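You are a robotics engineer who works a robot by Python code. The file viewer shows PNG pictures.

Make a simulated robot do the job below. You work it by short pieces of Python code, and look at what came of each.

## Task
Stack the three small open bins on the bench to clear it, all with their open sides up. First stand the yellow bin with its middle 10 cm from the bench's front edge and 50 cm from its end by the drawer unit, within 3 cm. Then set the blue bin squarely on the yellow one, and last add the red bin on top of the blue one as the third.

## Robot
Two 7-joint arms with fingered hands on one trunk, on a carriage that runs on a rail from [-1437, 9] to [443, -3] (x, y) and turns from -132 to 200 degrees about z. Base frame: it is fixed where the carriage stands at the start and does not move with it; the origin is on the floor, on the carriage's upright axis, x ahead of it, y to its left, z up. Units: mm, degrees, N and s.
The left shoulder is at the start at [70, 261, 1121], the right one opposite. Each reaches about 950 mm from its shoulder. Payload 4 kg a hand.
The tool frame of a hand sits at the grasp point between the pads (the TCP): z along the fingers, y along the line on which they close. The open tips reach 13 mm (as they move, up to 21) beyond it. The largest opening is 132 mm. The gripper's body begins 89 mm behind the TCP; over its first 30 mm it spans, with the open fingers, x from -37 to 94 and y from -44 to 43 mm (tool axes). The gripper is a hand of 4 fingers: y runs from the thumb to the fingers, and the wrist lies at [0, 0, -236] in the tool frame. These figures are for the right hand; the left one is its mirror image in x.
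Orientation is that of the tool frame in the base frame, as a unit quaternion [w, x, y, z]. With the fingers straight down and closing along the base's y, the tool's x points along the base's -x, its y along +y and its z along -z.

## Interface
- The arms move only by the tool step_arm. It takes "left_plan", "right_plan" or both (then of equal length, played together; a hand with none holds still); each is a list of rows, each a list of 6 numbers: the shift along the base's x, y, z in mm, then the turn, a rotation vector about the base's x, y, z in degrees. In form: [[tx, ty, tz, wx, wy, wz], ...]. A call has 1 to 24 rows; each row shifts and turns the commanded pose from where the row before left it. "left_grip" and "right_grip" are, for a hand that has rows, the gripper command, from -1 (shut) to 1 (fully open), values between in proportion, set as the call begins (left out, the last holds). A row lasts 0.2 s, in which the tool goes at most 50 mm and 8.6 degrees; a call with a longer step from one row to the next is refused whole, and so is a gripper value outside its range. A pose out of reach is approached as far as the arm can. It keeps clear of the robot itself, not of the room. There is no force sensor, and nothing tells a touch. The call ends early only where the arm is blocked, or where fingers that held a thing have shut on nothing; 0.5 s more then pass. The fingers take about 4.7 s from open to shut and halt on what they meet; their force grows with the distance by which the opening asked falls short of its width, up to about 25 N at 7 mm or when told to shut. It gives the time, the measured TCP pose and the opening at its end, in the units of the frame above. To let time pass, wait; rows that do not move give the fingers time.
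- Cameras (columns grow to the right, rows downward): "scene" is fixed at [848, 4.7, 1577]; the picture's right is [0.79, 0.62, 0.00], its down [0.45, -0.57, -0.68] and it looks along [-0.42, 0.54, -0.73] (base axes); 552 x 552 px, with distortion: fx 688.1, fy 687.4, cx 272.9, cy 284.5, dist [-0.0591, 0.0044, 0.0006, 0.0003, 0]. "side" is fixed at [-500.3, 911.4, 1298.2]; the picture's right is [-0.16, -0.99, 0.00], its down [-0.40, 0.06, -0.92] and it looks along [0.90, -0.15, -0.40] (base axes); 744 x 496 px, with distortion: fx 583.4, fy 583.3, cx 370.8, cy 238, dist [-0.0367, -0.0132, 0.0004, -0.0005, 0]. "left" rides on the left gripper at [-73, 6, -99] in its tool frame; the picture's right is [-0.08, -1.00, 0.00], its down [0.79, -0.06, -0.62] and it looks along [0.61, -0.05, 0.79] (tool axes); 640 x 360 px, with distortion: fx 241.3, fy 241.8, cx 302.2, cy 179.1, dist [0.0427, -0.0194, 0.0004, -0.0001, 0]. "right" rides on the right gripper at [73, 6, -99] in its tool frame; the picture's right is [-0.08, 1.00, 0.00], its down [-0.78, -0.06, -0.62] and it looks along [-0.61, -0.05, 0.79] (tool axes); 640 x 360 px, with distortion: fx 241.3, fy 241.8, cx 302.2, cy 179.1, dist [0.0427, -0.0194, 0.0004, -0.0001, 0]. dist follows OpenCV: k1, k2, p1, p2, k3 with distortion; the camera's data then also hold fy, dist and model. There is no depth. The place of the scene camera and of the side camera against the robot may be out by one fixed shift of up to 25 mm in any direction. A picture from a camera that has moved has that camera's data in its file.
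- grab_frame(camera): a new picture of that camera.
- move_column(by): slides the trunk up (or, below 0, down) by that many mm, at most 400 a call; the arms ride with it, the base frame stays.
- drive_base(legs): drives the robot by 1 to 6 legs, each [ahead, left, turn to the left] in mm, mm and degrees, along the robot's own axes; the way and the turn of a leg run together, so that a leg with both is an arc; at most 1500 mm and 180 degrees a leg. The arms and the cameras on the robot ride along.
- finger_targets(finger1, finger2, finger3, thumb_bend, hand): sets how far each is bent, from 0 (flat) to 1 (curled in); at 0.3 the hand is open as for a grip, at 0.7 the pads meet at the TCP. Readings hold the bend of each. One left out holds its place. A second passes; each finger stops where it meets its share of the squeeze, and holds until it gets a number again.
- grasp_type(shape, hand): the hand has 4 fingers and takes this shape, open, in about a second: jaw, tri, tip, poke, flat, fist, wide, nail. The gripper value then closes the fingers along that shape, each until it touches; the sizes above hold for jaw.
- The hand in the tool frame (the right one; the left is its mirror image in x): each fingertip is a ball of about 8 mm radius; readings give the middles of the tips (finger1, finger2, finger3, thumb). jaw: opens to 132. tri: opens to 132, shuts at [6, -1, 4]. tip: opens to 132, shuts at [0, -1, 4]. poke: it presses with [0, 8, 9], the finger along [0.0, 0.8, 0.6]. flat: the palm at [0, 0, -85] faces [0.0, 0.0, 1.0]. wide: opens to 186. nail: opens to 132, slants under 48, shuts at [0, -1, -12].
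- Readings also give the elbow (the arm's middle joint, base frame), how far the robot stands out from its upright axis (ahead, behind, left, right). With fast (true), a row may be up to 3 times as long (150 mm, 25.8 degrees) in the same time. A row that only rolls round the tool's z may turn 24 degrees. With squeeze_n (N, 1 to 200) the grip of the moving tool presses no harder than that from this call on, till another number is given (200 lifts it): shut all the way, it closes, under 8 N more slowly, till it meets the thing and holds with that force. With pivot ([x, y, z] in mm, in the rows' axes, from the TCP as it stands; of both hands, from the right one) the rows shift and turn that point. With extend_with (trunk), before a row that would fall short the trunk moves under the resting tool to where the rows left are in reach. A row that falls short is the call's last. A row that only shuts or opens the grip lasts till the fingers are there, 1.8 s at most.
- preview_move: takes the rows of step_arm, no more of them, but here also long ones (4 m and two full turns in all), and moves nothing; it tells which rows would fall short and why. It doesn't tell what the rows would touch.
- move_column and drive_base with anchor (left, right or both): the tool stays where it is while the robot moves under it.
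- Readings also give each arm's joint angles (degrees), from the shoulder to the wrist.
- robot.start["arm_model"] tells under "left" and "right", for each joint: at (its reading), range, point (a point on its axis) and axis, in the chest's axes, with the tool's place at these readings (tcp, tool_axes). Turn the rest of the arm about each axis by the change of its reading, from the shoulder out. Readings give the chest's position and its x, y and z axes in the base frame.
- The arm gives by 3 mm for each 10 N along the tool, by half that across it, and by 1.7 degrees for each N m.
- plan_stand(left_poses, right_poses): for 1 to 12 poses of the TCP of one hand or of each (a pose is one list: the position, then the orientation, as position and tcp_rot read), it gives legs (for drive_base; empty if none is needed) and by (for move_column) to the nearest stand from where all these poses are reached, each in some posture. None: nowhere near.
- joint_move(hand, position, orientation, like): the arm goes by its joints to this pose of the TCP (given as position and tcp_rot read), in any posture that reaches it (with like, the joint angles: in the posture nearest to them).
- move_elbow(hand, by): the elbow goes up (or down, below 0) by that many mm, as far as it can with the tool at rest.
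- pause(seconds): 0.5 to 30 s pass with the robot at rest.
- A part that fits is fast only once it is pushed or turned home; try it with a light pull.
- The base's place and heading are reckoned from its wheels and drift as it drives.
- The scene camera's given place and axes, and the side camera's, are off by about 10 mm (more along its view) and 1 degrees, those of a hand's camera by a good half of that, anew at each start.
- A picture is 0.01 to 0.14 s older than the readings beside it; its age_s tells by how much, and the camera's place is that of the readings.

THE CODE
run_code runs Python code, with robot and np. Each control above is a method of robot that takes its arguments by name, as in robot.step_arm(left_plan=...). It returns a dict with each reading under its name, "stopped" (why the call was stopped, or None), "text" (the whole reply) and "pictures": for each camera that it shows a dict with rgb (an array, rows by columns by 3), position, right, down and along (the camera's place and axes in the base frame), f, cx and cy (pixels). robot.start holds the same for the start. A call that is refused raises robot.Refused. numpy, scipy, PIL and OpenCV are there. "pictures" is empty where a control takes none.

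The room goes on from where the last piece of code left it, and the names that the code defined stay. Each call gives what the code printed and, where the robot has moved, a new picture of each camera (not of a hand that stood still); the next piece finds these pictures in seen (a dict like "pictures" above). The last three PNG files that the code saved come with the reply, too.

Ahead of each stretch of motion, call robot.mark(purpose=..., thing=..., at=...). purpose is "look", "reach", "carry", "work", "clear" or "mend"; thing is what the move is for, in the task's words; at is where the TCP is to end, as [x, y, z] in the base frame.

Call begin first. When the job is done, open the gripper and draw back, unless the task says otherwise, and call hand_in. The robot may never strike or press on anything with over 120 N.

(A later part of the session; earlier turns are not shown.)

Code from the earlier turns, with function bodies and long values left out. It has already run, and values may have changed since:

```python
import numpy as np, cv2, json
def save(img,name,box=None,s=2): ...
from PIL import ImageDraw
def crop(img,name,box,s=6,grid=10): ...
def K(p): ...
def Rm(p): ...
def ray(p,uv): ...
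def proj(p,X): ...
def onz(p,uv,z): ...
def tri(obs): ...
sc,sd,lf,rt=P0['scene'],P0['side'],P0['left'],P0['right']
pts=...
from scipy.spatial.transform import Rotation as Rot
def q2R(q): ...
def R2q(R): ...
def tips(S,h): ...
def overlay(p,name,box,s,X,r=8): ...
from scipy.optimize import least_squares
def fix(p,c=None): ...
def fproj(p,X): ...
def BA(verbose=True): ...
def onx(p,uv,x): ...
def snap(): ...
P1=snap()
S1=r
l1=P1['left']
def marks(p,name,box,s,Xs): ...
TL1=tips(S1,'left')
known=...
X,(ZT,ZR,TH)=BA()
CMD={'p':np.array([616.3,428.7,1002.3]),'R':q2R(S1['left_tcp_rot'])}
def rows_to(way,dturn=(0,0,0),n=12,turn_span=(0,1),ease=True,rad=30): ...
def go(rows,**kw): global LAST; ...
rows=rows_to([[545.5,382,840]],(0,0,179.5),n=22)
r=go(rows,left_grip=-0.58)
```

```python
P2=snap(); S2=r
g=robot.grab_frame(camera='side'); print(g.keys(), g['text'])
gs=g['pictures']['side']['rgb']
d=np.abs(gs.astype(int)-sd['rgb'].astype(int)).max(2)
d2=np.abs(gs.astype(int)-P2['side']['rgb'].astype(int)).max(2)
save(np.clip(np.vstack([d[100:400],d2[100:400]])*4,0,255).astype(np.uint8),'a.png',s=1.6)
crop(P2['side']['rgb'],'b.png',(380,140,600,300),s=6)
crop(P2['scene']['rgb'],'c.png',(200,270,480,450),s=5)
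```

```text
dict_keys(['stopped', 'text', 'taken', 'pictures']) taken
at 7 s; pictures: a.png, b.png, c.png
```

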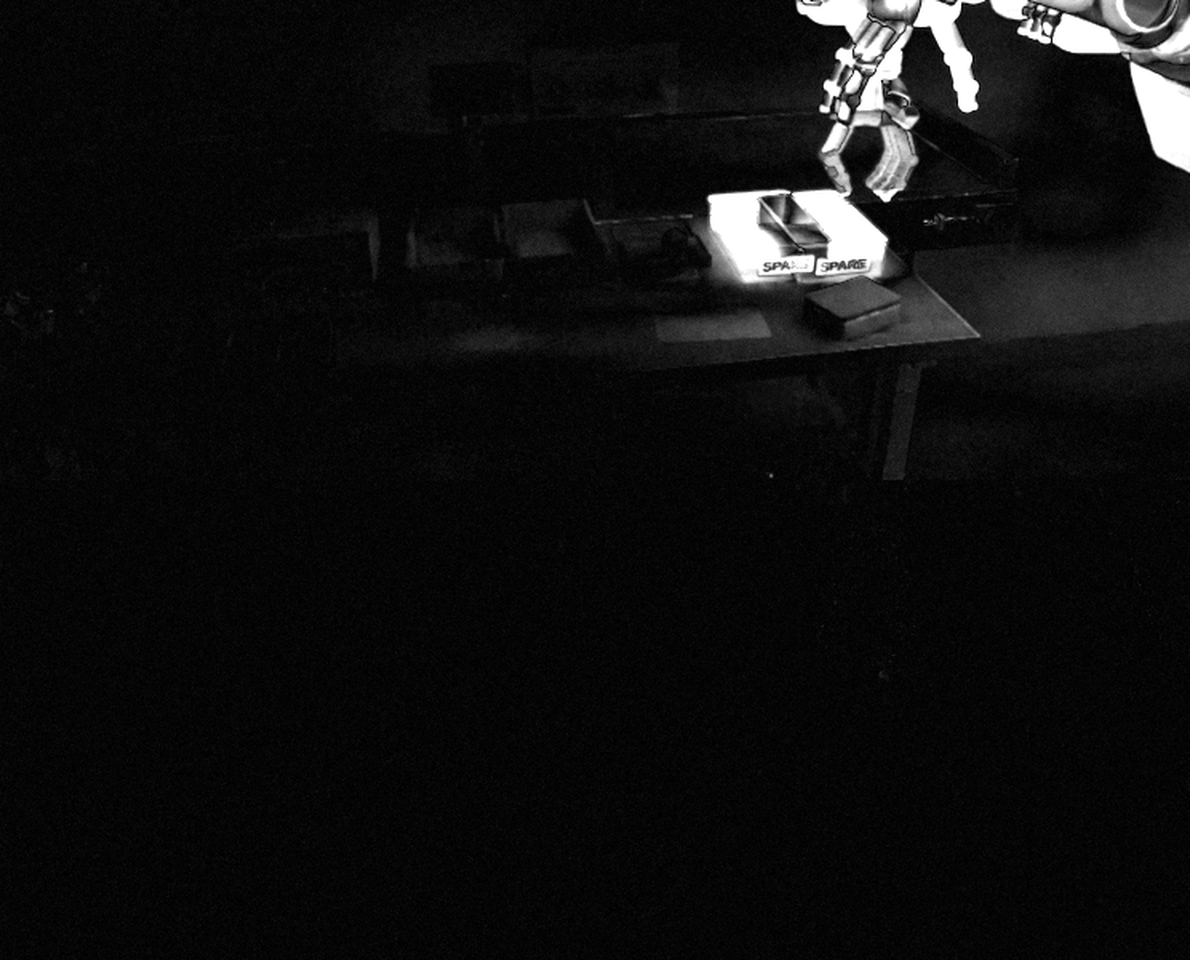

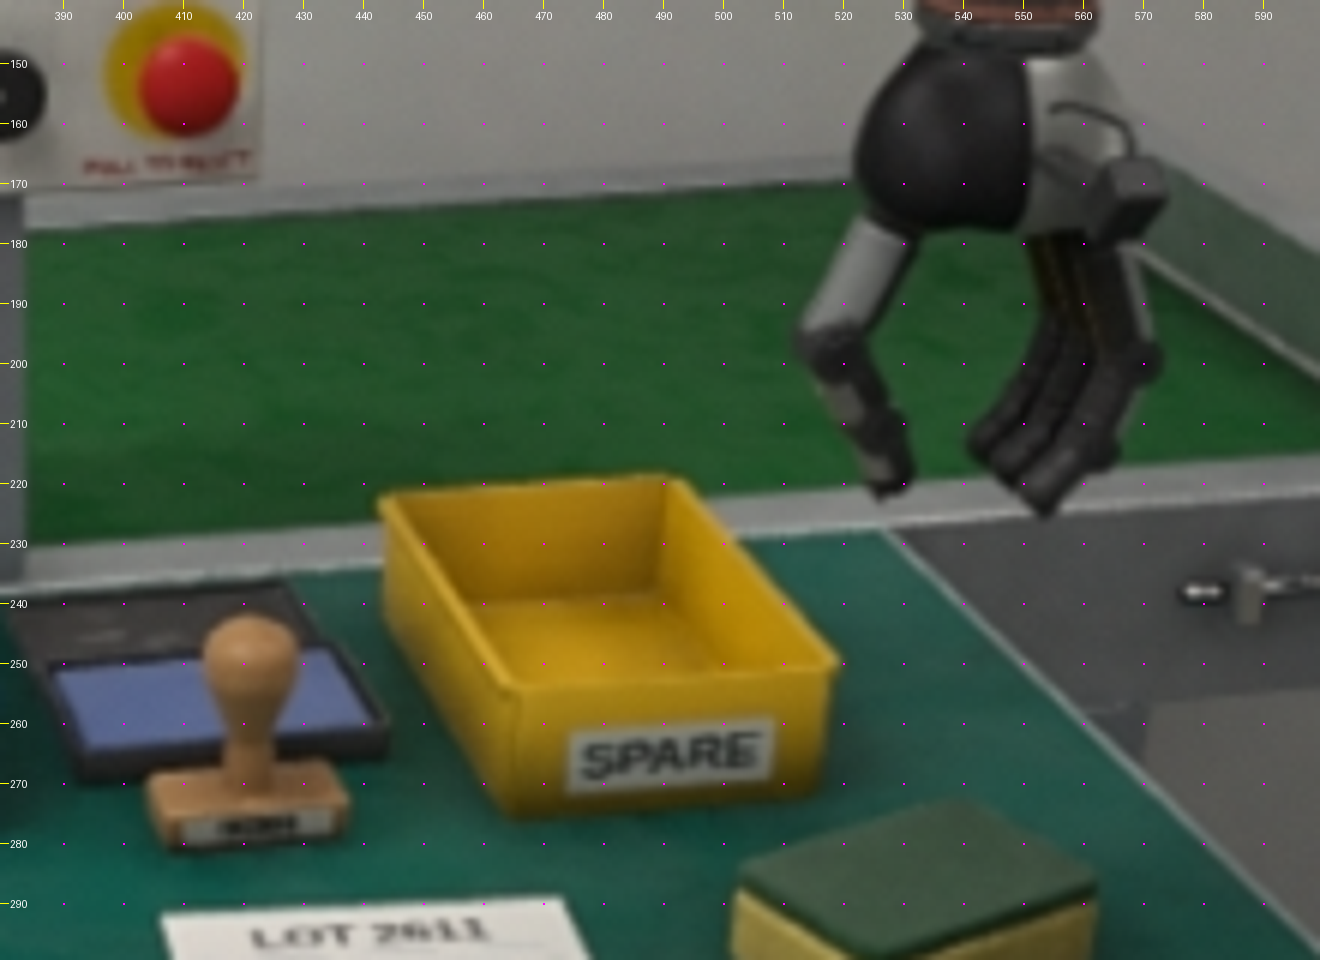

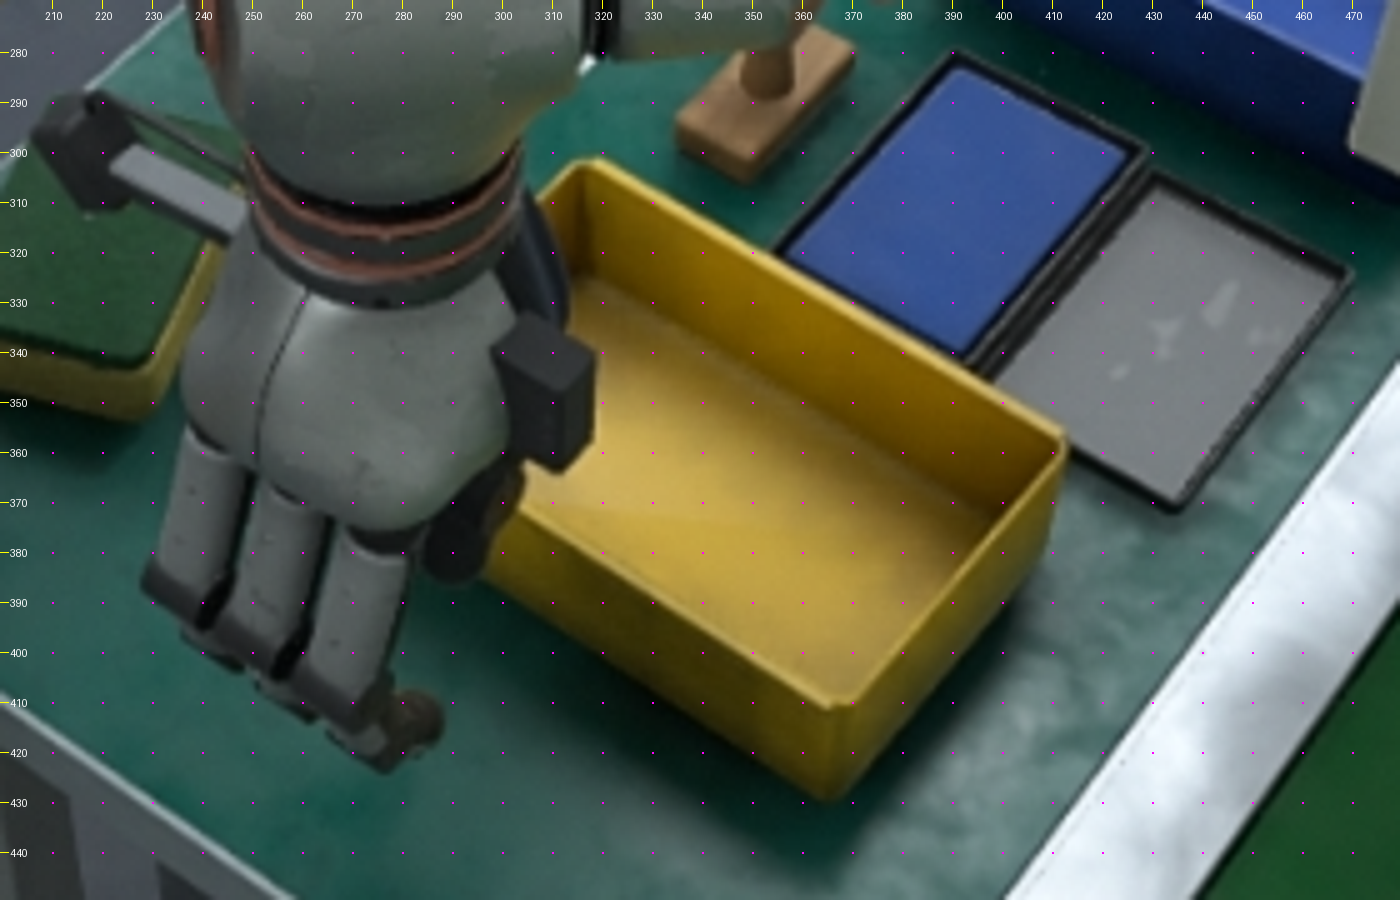

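```python
from scipy.ndimage import map_coordinates, gaussian_filter
SC,SD=fix(sc),fix(sd)
print(tri([(SC,(316.5,300.3)),(SD,(463,254.5))]),tri([(SC,(414,356.5)),(SD,(442,222.3))]),tri([(SC,(366.5,412.5)),(SD,(492.5,218.3))]),onz(SD,(520,249.5),ZR))
DIM=dict(L=165.,W=108.,H=50.,lip=3.,t=2.)
def binR(pose): return Rot.from_euler('xyz',pose[3:],degrees=True).as_matrix()
def edges():
    a=DIM['L']/2;b=DIM['W']/2;H=DIM['H'];l=b+DIM['lip'];m=6
    return dict(topF=((-a,-b+m,H),(-a,b-m,H)),topB=((a,-b+m,H),(a,b-m,H)),topR=((-a+m,-l,H),(a-m,-l,H)),topL=((-a+m,l,H),(a-m,l,H)),
      botF=((-a,-b+m,0),(-a,b-m,0)),botB=((a,-b+m,0),(a,b-m,0)),botR=((-a+m,-b,0),(a-m,-b,0)),botL=((-a+m,b,0),(a-m,b,0)),
      vFR=((-a+2,-b,5),(-a+2,-b,H-8)),vFL=((-a+2,b,5),(-a+2,b,H-8)),vBR=((a-2,-b,5),(a-2,-b,H-8)),vBL=((a-2,b,5),(a-2,b,H-8)))
def drawbins(p,name,box,s,poses,cols=((255,255,255),(0,255,255),(255,160,255))):
    im=crop(p['rgb'],name,box,s); d=ImageDraw.Draw(im); F=fix(p)
    for pose,c in zip(poses,cols*3):
        for k,(A,B) in edges().items():
            Q=np.linspace(A,B,24)@binR(pose).T+pose[:3]
            cc=(Q-F['position'])@Rm(F).T
            ok=(cc[:,2]>10)&(np.hypot(cc[:,0],cc[:,1])<1.7*cc[:,2])
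            u=(fproj(F,Q)-box[:2]+.5)*s
            for i in range(0,23,2):
                if ok[i] and ok[i+1]: d.line([tuple(u[i]),tuple(u[i+1])],fill=c)
    im.save(name); return im
Y=np.array([554.5,503,752,0,0,-0.6])
drawbins(P2['side'],'a.png',(430,205,535,285),10,[Y])
drawbins(P2['scene'],'b.png',(280,290,430,440),6,[Y])
drawbins(P2['left'],'c.png',(300,0,640,280),4,[Y])
```

```text
(array([477.2, 563.2, 800.7]), [0.9465187601629601, 0.9465187601630892]) (array([643.4, 558. , 800.9]), [0.3400862273028724, 0.3400862273028162]) (array([640. , 442.6, 802.5]), [0.5330547768543816, 0.5330547768545477]) [475.6 447.8 802.2]
at 7 s; pictures: a.png, b.png, c.png
```

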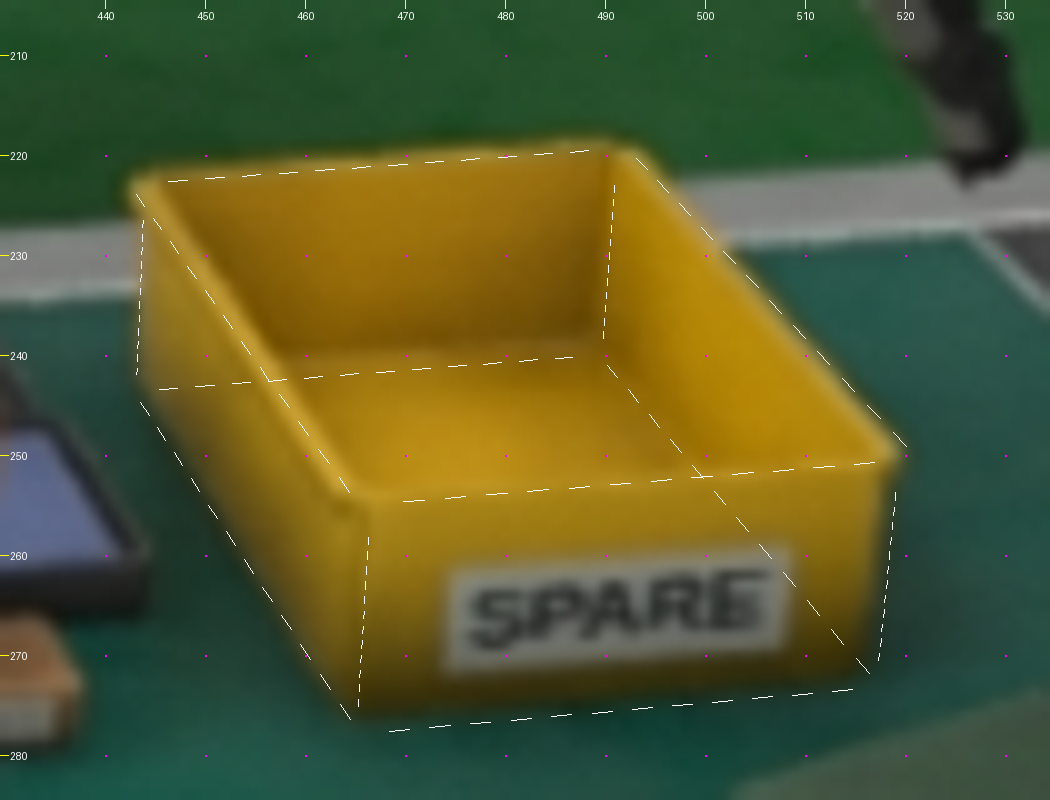

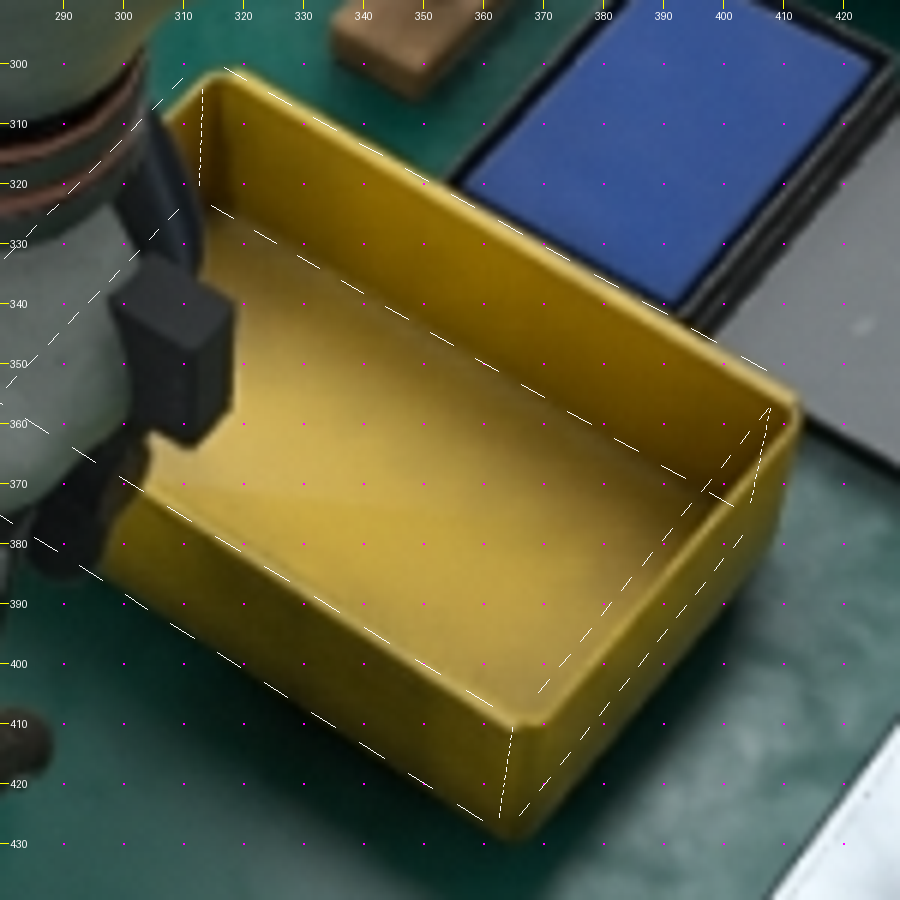

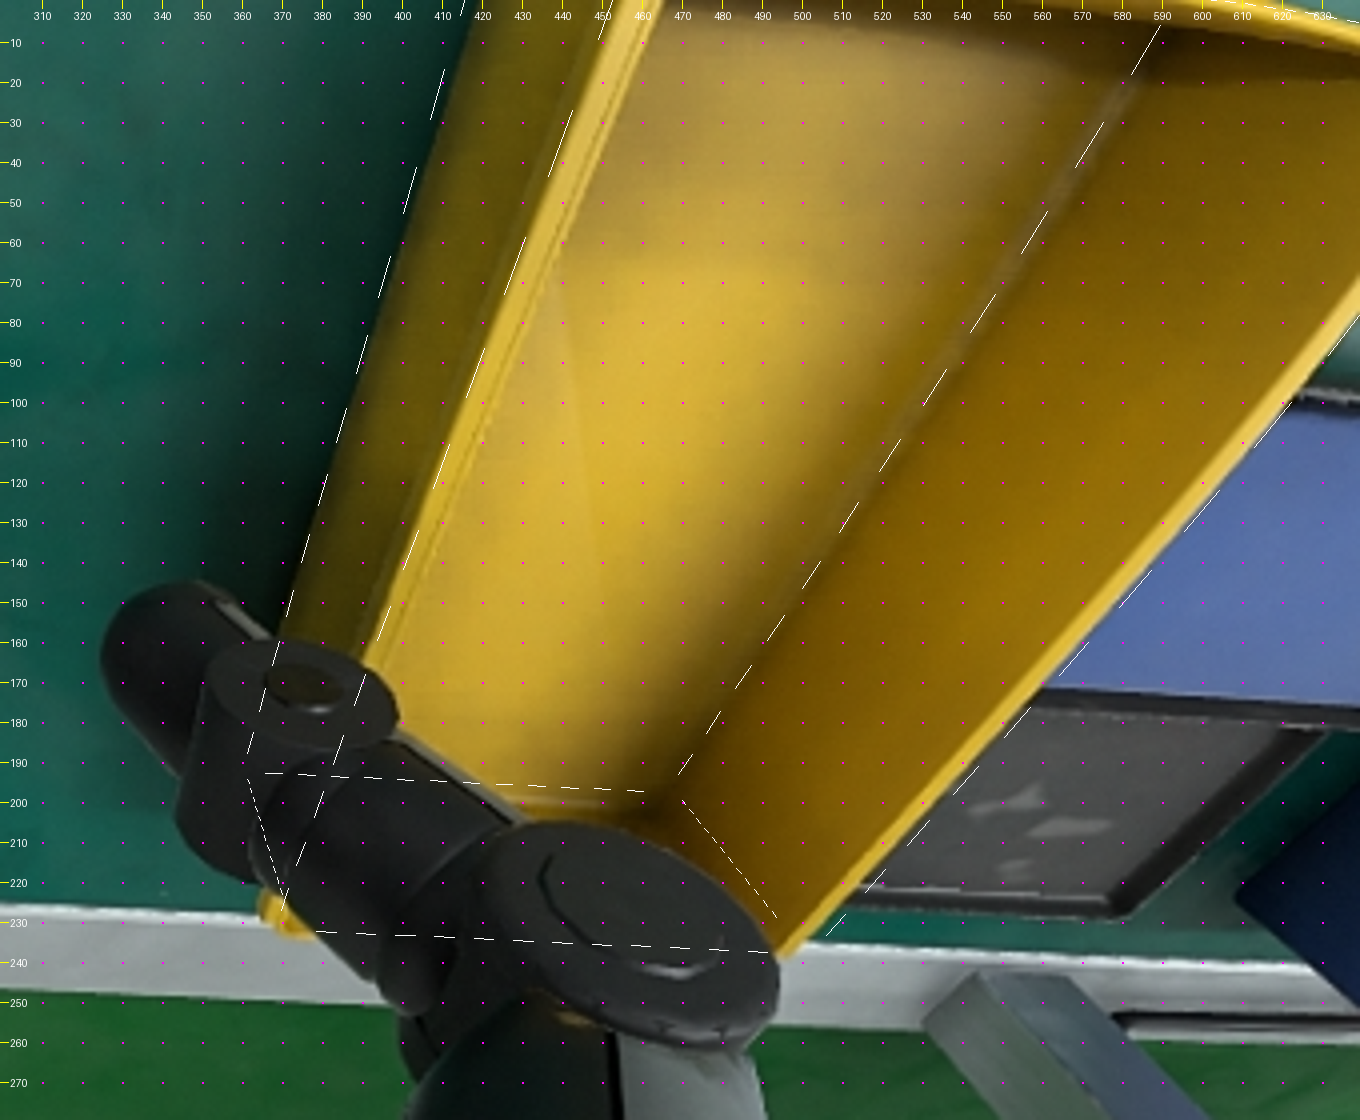

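```python
robot.mark(purpose='reach',thing='yellow bin',at=[557.5,449,782])
r=go(rows_to([[557.8,449.2,833],[557.8,449.2,782]],(0,0,-1.1),n=8,rad=20))
```

```text
stopped None cmd [557.8 449.2 782. ]
time 8.8
left_position [555.2, 447.6, 782.6]
left_tcp_rot [0.001, 1.0, -0.014, 0.0]
left_opening 27.5
left_bend [0.62, 0.62, 0.62, 0.62]
left_fingertips [[-23.1, 22.3, 4.9], [1.1, 21.7, 5.2], [22.8, 22.7, 5.1], [0.0, -24.5, 4.4]]
left_joint angles [-8.0, 108.2, -24.8, 124.2, -92.7, 52.8, 121.1]
left_elbow [350.5, 617.9, 1218.8]
chest position [238.3, -1.1, 1120.9]
at 9 s; pictures: scene, left, side
```

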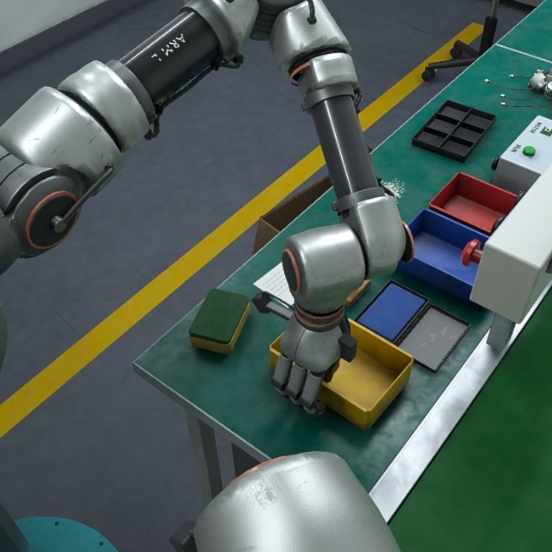

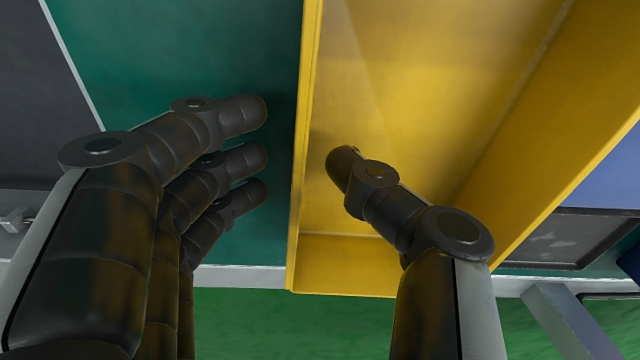

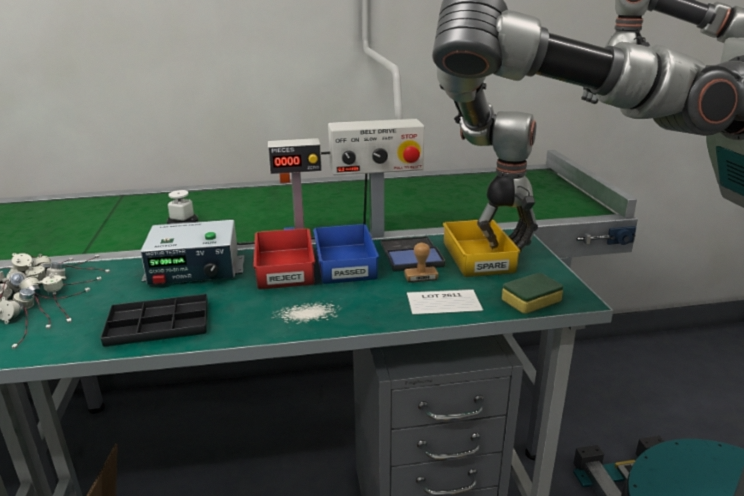

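```python
P3=snap(); S3=r
r=go([[0,0,0,0,0,0]],left_grip=-1)
```

```text
stopped None cmd [557.8 449.2 782. ]
time 10.6
left_position [555.2, 447.3, 782.6]
left_tcp_rot [0.002, 1.0, -0.014, 0.001]
left_opening 0.0
left_bend [0.71, 0.71, 0.71, 0.7]
left_fingertips [[-23.9, 5.8, 4.9], [0.3, 5.9, 4.9], [23.1, 6.5, 4.8], [-0.5, -9.0, 3.2]]
left_joint angles [-8.0, 108.2, -24.8, 124.3, -92.7, 52.7, 121.1]
left_elbow [350.5, 617.9, 1218.8]
chest position [238.2, -1.2, 1120.9]
at 11 s; pictures: scene, left, side
```

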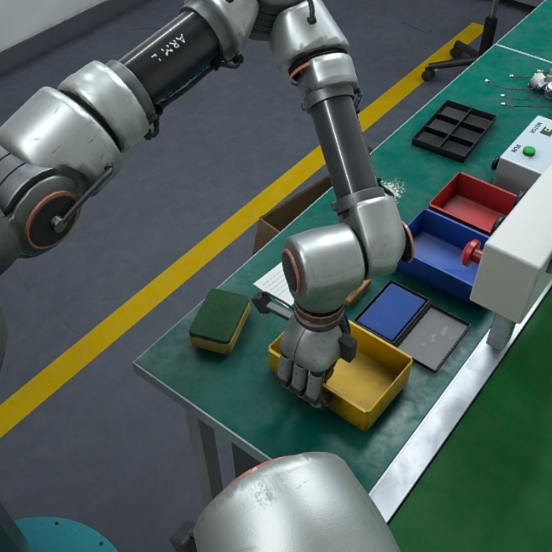

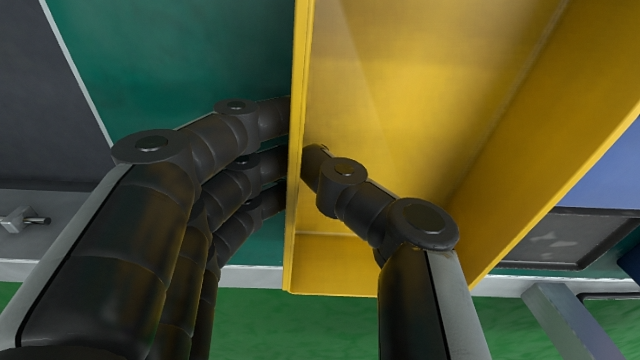

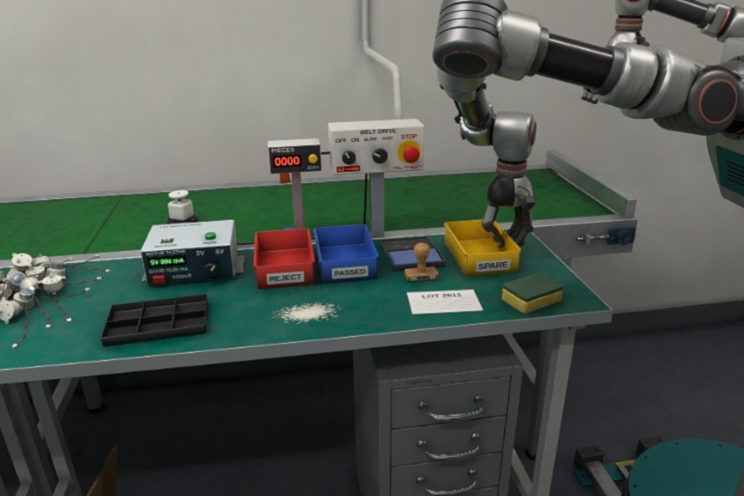

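```python
P4=snap(); S4=r
robot.mark(purpose='carry',thing='yellow bin',at=[405,785,783])
r=go(rows_to([[557.8,449.2,840],[530,460,895]],n=8,rad=25))
```

```text
stopped None cmd [530. 460. 895.]
time 12.6
left_position [529.2, 460.3, 894.6]
left_tcp_rot [0.002, 1.0, -0.014, 0.001]
left_opening 0.0
left_bend [0.71, 0.71, 0.71, 0.7]
left_fingertips [[-23.9, 5.8, 4.9], [0.3, 5.9, 4.9], [23.1, 6.5, 4.8], [-0.5, -9.0, 3.2]]
left_joint angles [14.1, 126.0, -39.8, 130.1, -72.8, 52.4, 105.7]
left_elbow [283.9, 572.7, 1324.5]
chest position [237.7, -0.7, 1120.9]
at 13 s; pictures: scene, left, side
```

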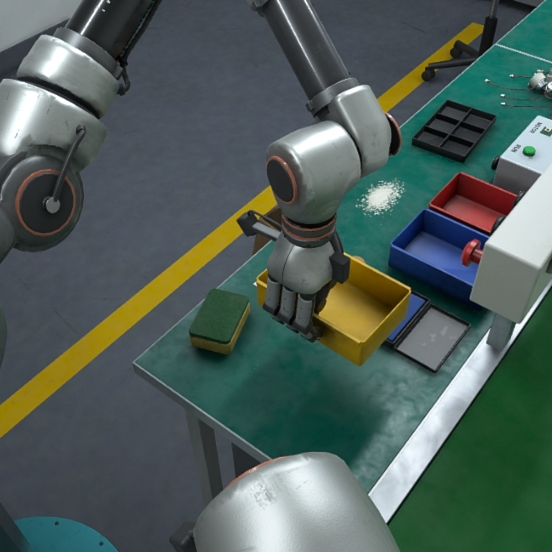

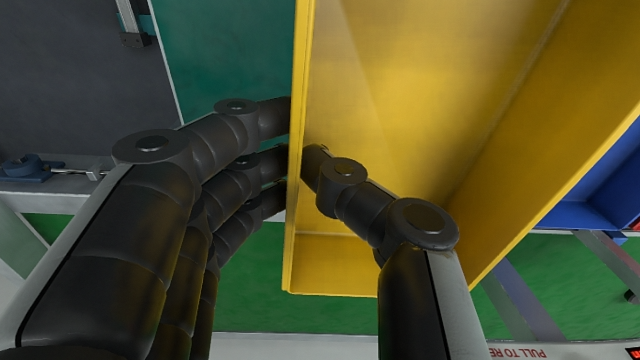

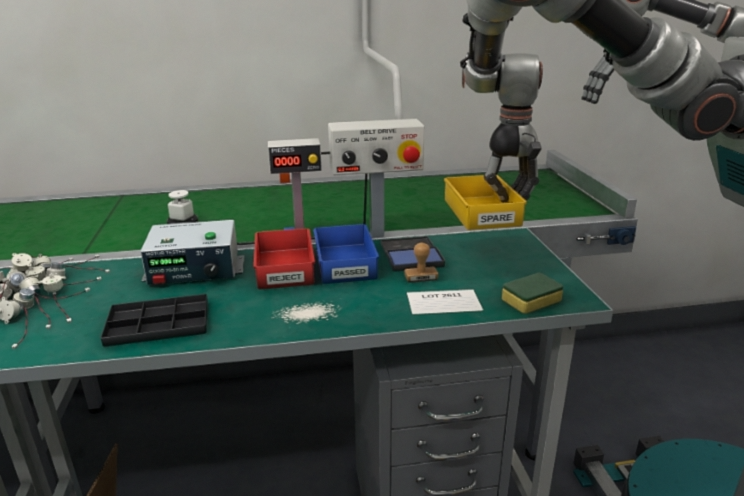

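```python
P5=snap(); S5=r
rows=rows_to([[402.5,785,895],[402.5,785,845]],(0,0,1.2),n=14,rad=40)
print(robot.preview_move(left_plan=rows)['text'])
r=go(rows)
```

```text
every row is in reach
left fingertips at the last pose, as now bent (base frame): [[379.0, 779.0, 841.0], [402.0, 779.0, 841.0], [425.0, 778.0, 841.0], [402.0, 794.0, 843.0]]
stopped None cmd [402.5 785.  845. ]
time 15.8
left_position [400.9, 785.5, 845.2]
left_tcp_rot [0.0, 1.0, -0.005, 0.0]
left_opening 0.0
left_bend [0.71, 0.71, 0.71, 0.7]
left_fingertips [[-23.9, 5.8, 4.9], [0.3, 5.9, 4.9], [23.1, 6.5, 4.8], [-0.5, -9.0, 3.2]]
left_joint angles [42.6, 122.8, -89.4, 82.8, -55.4, 56.2, 38.9]
left_elbow [190.9, 591.6, 1249.4]
chest position [237.8, -1.2, 1120.1]
at 16 s; pictures: scene, left, side
```

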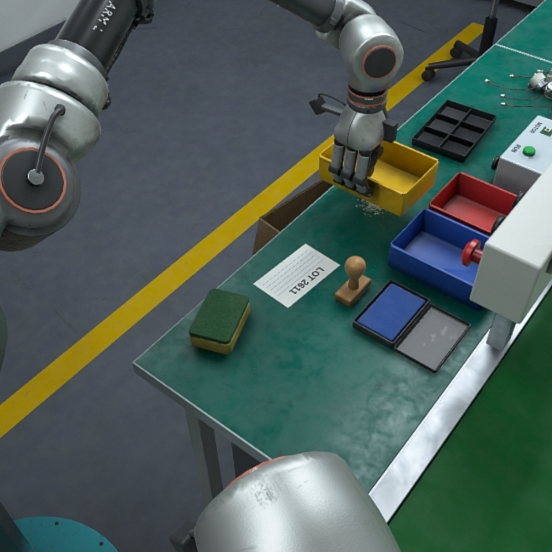

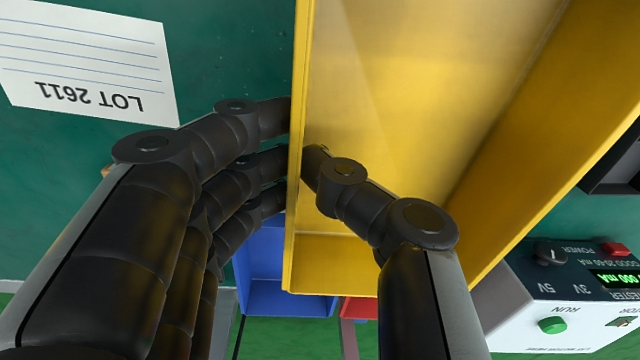

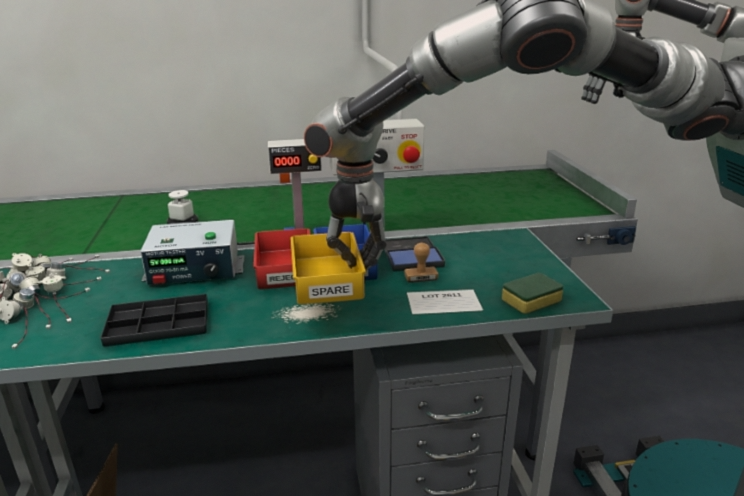

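```python
P6=snap(); S6=r
def edge_obs(p,pose,spec,sr=3.0,n=14):
    F=fix(p); img=np.sqrt(p['rgb'].astype(float)+4); E=edges(); out=[]
    for item in spec:
        k,t0,t1=(item,0,1) if isinstance(item,str) else item
        A,B=map(np.array,E[k])
        for t in np.linspace(t0,t1,max(3,int(n*(t1-t0)*np.linalg.norm(B-A)/100))):
            Q=A+(B-A)*t; Q2=Q+(B-A)/np.linalg.norm(B-A)
            u,u2=fproj(F,np.array([Q,Q2])@binR(pose).T+pose[:3]); d=(u2-u)/np.linalg.norm(u2-u); nn=np.array([-d[1],d[0]])
            if not(2<u[0]<img.shape[1]-3 and 2<u[1]<img.shape[0]-3): continue
            s=np.arange(-sr-.75,sr+.76,.25)
            prof=np.mean([np.stack([map_coordinates(img[...,c],[u[1]+nn[1]*s+d[1]*o,u[0]+nn[0]*s+d[0]*o],order=1) for c in range(3)],1) for o in (-1.5,-.5,.5,1.5)],0)
            g=np.linalg.norm(prof[6:]-prof[:-6],axis=1); ss=s[3:-3]
            i=np.argmax(g*np.exp(-ss**2/(2*(sr*.9)**2))); m=(abs(ss-ss[i])<=1.0)&(g>g[i]*.7); off=(ss[m]*g[m]).sum()/g[m].sum()
            out.append((F,Q,u+nn*off,nn,k,off))
    return out
def fitbin(pose,views,free=(0,1,2,3,4,5),it=(3.5,2.5,2),show=True):
    pose=np.array(pose,float); free=list(free)
    for sr in it:
        O=[o for p,spec in views for o in edge_obs(p,pose,spec,sr)]
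        def res(x):
            q=pose.copy(); q[free]=x; R=binR(q)
            return np.array([(fproj(F,R@Q+q[:3])[0]-u)@nn for F,Q,u,nn,k,off in O])
        s=least_squares(res,pose[free],loss='cauchy',f_scale=.6); pose[free]=s.x
    if show:
        D={}
        for o,e in zip(O,s.fun): D.setdefault(o[0]['name'][:2]+':'+o[4],[]).append(e)
        print(np.round(pose,2).tolist(),{k:round(float(np.median(v)),2) for k,v in D.items()})
    return pose
sp_sc=['topF','topL','botR','botB','vFR','vBL']; sp_sd=['topB','topR','botF','botL','vFR','vBL']
Y0=fitbin([545.5,436,752,0,0,-.6],[(sc,sp_sc),(sd,sp_sd)])
Y6=fitbin([404,838,815,0,0,-.6],[(P6['scene'],[('topL',.45,1),('botR',.75,1),'botB','vFR','vBL',('topF',0,.2)]),(P6['side'],[('topB',0,.45),'topL','botF','vFR','vFL'])])
drawbins(P6['side'],'a.png',(275,215,390,315),9,[Y6])
drawbins(P6['scene'],'b.png',(305,120,455,230),7,[Y6])
drawbins(sc,'c.png',(220,315,390,470),6,[Y0])
```

```text
[547.01, 436.54, 752.5, 0.37, -0.07, -0.52] {'sc:topF': 0.24, 'sc:topL': 0.12, 'sc:botR': 0.0, 'sc:botB': -0.4, 'sc:vFR': 0.76, 'sc:vBL': -0.66, 'si:topB': -0.03, 'si:topR': 0.09, 'si:botF': 0.47, 'si:botL': -0.12, 'si:vFR': -0.29, 'si:vBL': 0.14}
[407.35, 836.9, 814.28, -0.06, -0.4, -0.93] {'sc:topL': 0.05, 'sc:botR': -0.0, 'sc:botB': 0.02, 'sc:vFR': 1.09, 'sc:vBL': -0.61, 'sc:topF': 0.06, 'si:topB': 0.07, 'si:topL': 0.0, 'si:botF': 0.06, 'si:vFR': -1.3, 'si:vFL': 0.12}
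at 16 s; pictures: a.png, b.png, c.png
```

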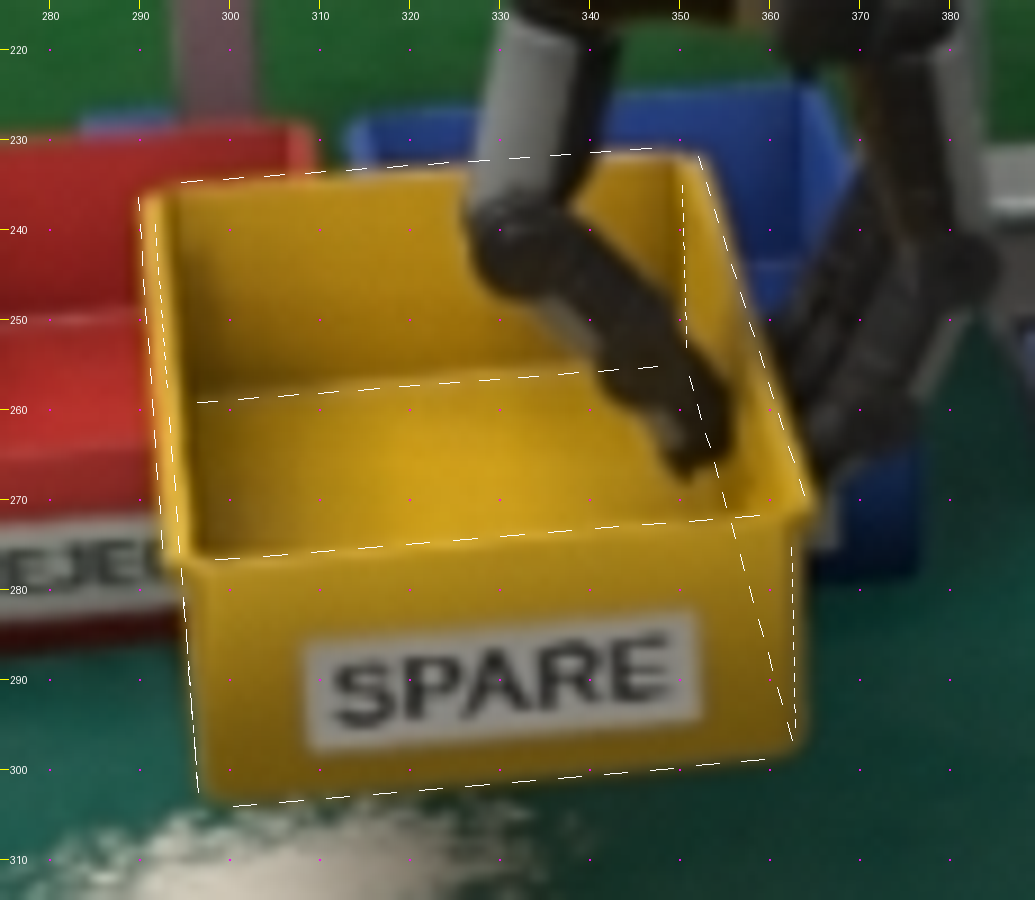

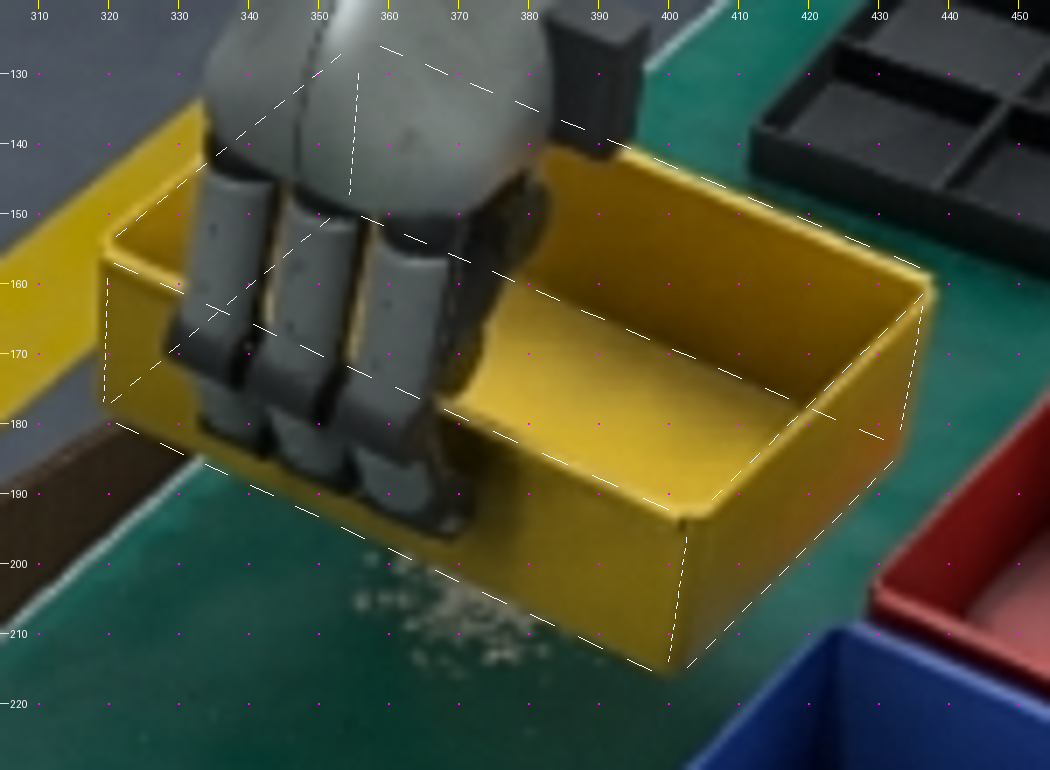

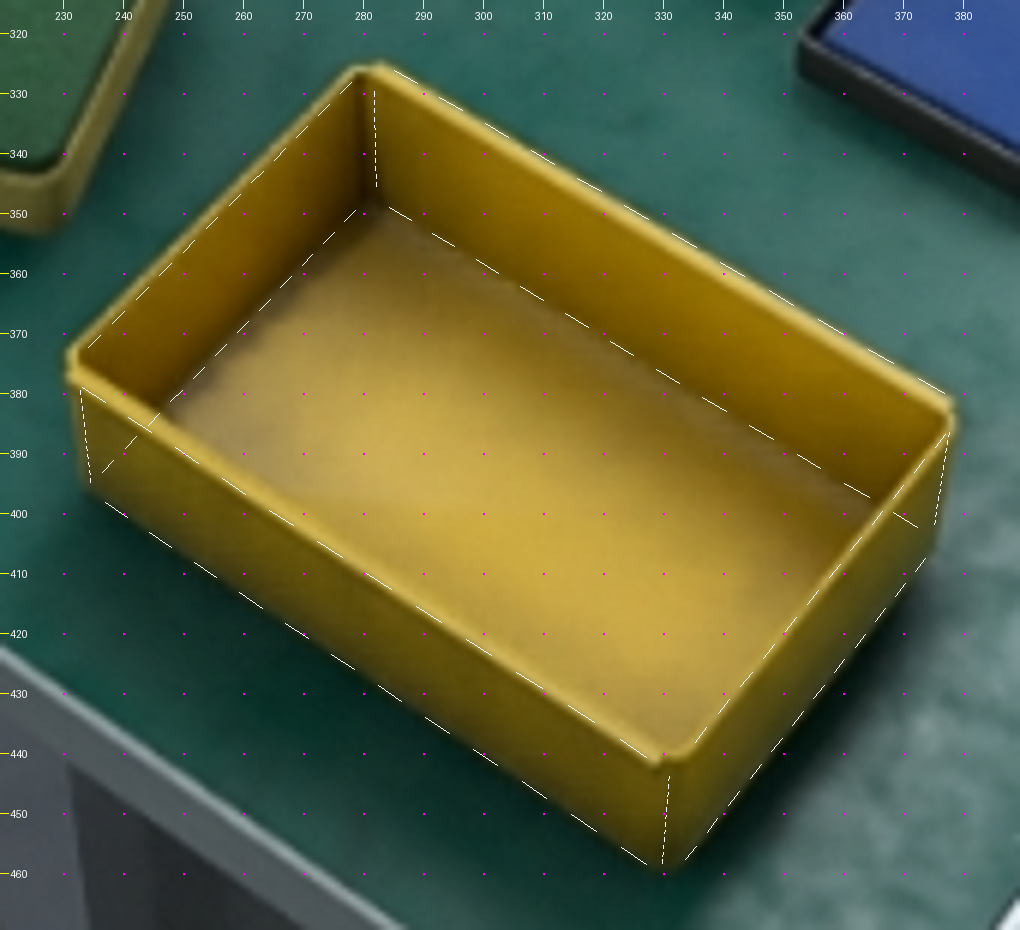

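```python
dz=[-8,-15,-16,-12,-7,-3,-1.8]
rows=[[0,0,z,0,0,0] for z in dz]
for i in range(2): rows[i][0]=-0.6; rows[i][1]=0.7; rows[i][5]=0.15
r=go(rows)
```

```text
stopped None cmd [401.3 786.4 782.2]
time 17.5
left_position [401.5, 786.0, 783.1]
left_tcp_rot [0.001, 1.0, 0.0, 0.0]
left_opening 0.0
left_bend [0.71, 0.71, 0.71, 0.7]
left_fingertips [[-23.9, 5.8, 4.9], [0.3, 5.9, 4.9], [23.1, 6.5, 4.8], [-0.5, -9.0, 3.2]]
left_joint angles [45.8, 117.2, -97.4, 80.4, -55.6, 49.9, 39.0]
left_elbow [206.4, 606.2, 1219.9]
chest position [236.4, -1.1, 1122.5]
at 18 s; pictures: scene, left, side
```

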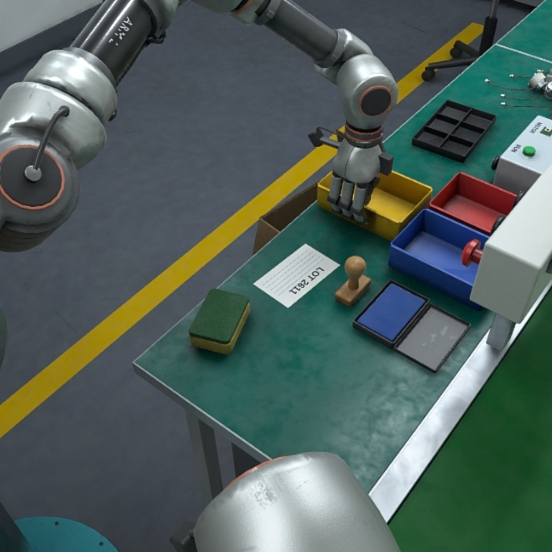

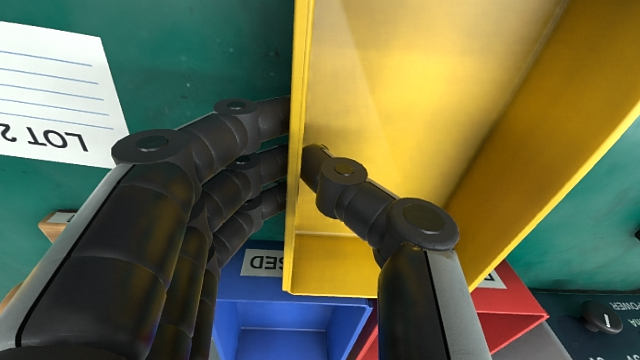

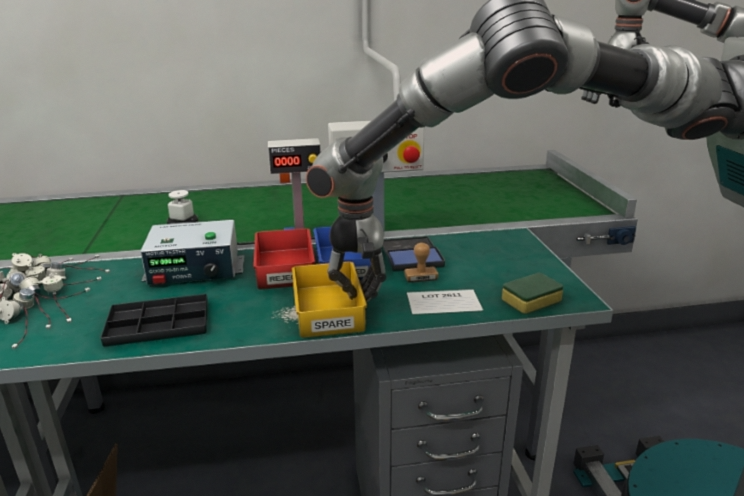

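```python
P7=snap(); S7=r
DIM.update(W=110.,lip=2.5,L=165.5)
hs_sc=[('topL',.5,1),('botR',.75,.85),'vFR',('topF',0,.2)]; hs_sd=[('topB',0,.45),'topL','botF','vFR','vFL']
Y7=fitbin([406,838,752,0,0,-.6],[(P7['scene'],hs_sc),(P7['side'],hs_sd)])
B0=fitbin([584.5,784,752,0,0,-.6],[(sc,['topF',('topL',0,.6),'botR','vFR']),(sd,['topB','topR','topL','botF','vFR'])],free=(0,1,2,5))
R0=fitbin([585.5,907,752,0,0,-.6],[(sc,['topF',('topL',0,.6),('topR',0,.6)]),(sd,[('topB',.5,1),'topR','topL','botF','vFL'])],free=(0,1,2,5))
if Y7[2]<754:
    robot.mark(purpose='clear',thing='yellow bin',at=[401,786,835])
    r=go([[0,0,0,0,0,0]],left_grip=-0.62)
```

```text
[405.16, 836.93, 750.69, -0.28, -2.72, -0.07] {'sc:topL': -0.38, 'sc:botR': 0.65, 'sc:vFR': -0.15, 'sc:topF': 0.09, 'si:topB': -0.01, 'si:topL': 0.11, 'si:botF': 0.12, 'si:vFR': -0.11, 'si:vFL': -0.09}
[585.84, 783.57, 752.65, 0.0, 0.0, -0.43] {'sc:topF': -0.15, 'sc:topL': -0.36, 'sc:botR': 0.35, 'sc:vFR': 1.18, 'si:topB': -0.07, 'si:topR': -0.44, 'si:topL': 0.19, 'si:botF': 0.54, 'si:vFR': 0.77}
[587.44, 906.27, 751.93, 0.0, 0.0, -0.46] {'sc:topF': 0.02, 'sc:topL': 0.2, 'sc:topR': -0.27, 'si:topB': -0.36, 'si:topR': -0.17, 'si:topL': 0.58, 'si:botF': 0.01, 'si:vFL': -0.02}
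stopped None cmd [401.3 786.4 782.2]
time 18.9
left_position [401.8, 785.9, 782.3]
left_tcp_rot [0.0, 1.0, 0.0, 0.0]
left_opening 24.2
left_bend [0.63, 0.62, 0.62, 0.62]
left_fingertips [[-22.3, 20.4, 4.5], [0.2, 21.2, 4.1], [22.8, 19.8, 6.0], [0.3, -22.0, 2.8]]
left_joint angles [45.7, 117.3, -97.3, 80.5, -55.7, 49.8, 39.1]
left_elbow [201.0, 605.9, 1218.8]
chest position [236.4, -1.2, 1122.5]
at 19 s; pictures: scene, left, side
```

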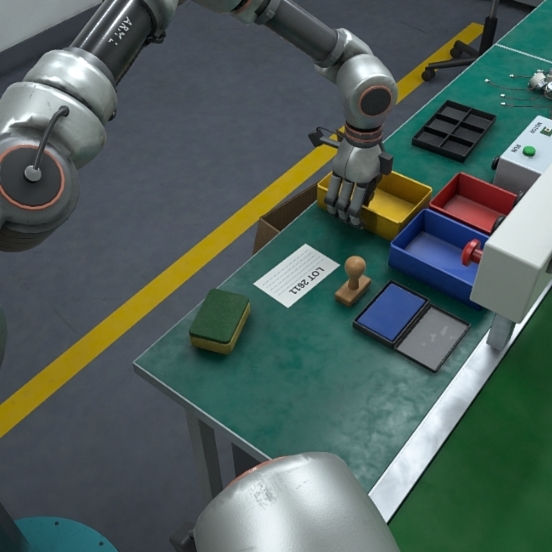

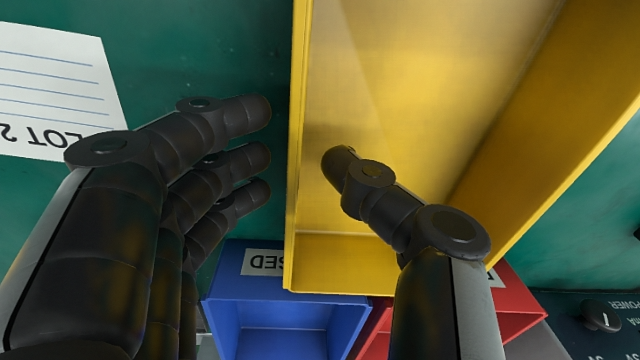

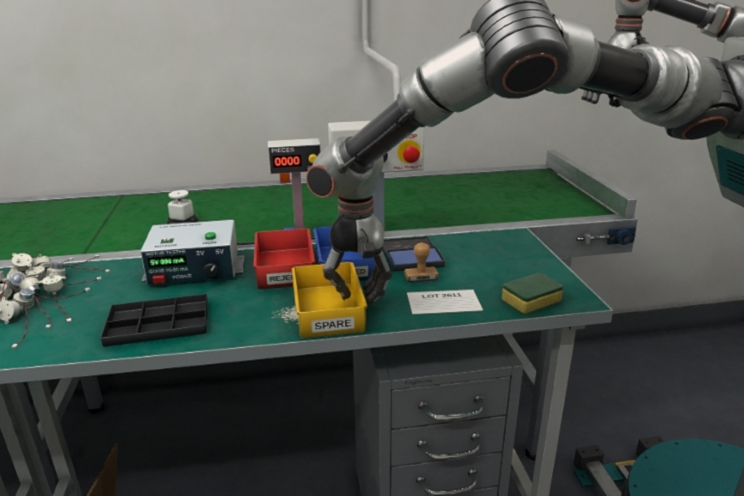

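```python
P8=snap(); S8=r
rows=rows_to([[401.3,786.4,842],[580,731,842],[580,731,826]],(0,0,-0.2),n=12,rad=22)
print(robot.preview_move(left_plan=rows+[[0,0,-44,0,0,0]])['text'])
robot.mark(purpose='reach',thing='blue bin',at=[580,731,782])
r=go(rows)
```

```text
every row is in reach
left fingertips at the last pose, as now bent (base frame): [[556.0, 711.0, 778.0], [579.0, 710.0, 778.0], [602.0, 710.0, 777.0], [579.0, 752.0, 780.0]]
stopped None cmd [580. 731. 826.]
time 21.8
left_position [580.1, 730.1, 825.2]
left_tcp_rot [-0.002, 1.0, -0.005, 0.0]
left_opening 24.8
left_bend [0.62, 0.62, 0.62, 0.62]
left_fingertips [[-23.2, 20.9, 5.0], [0.2, 21.2, 4.1], [23.4, 20.1, 6.4], [0.3, -22.0, 2.8]]
left_joint angles [29.1, 104.7, -58.4, 78.5, -70.2, 65.8, 63.3]
left_elbow [294.4, 625.1, 1187.9]
chest position [236.3, -1.3, 1122.6]
at 22 s; pictures: scene, left, side
```

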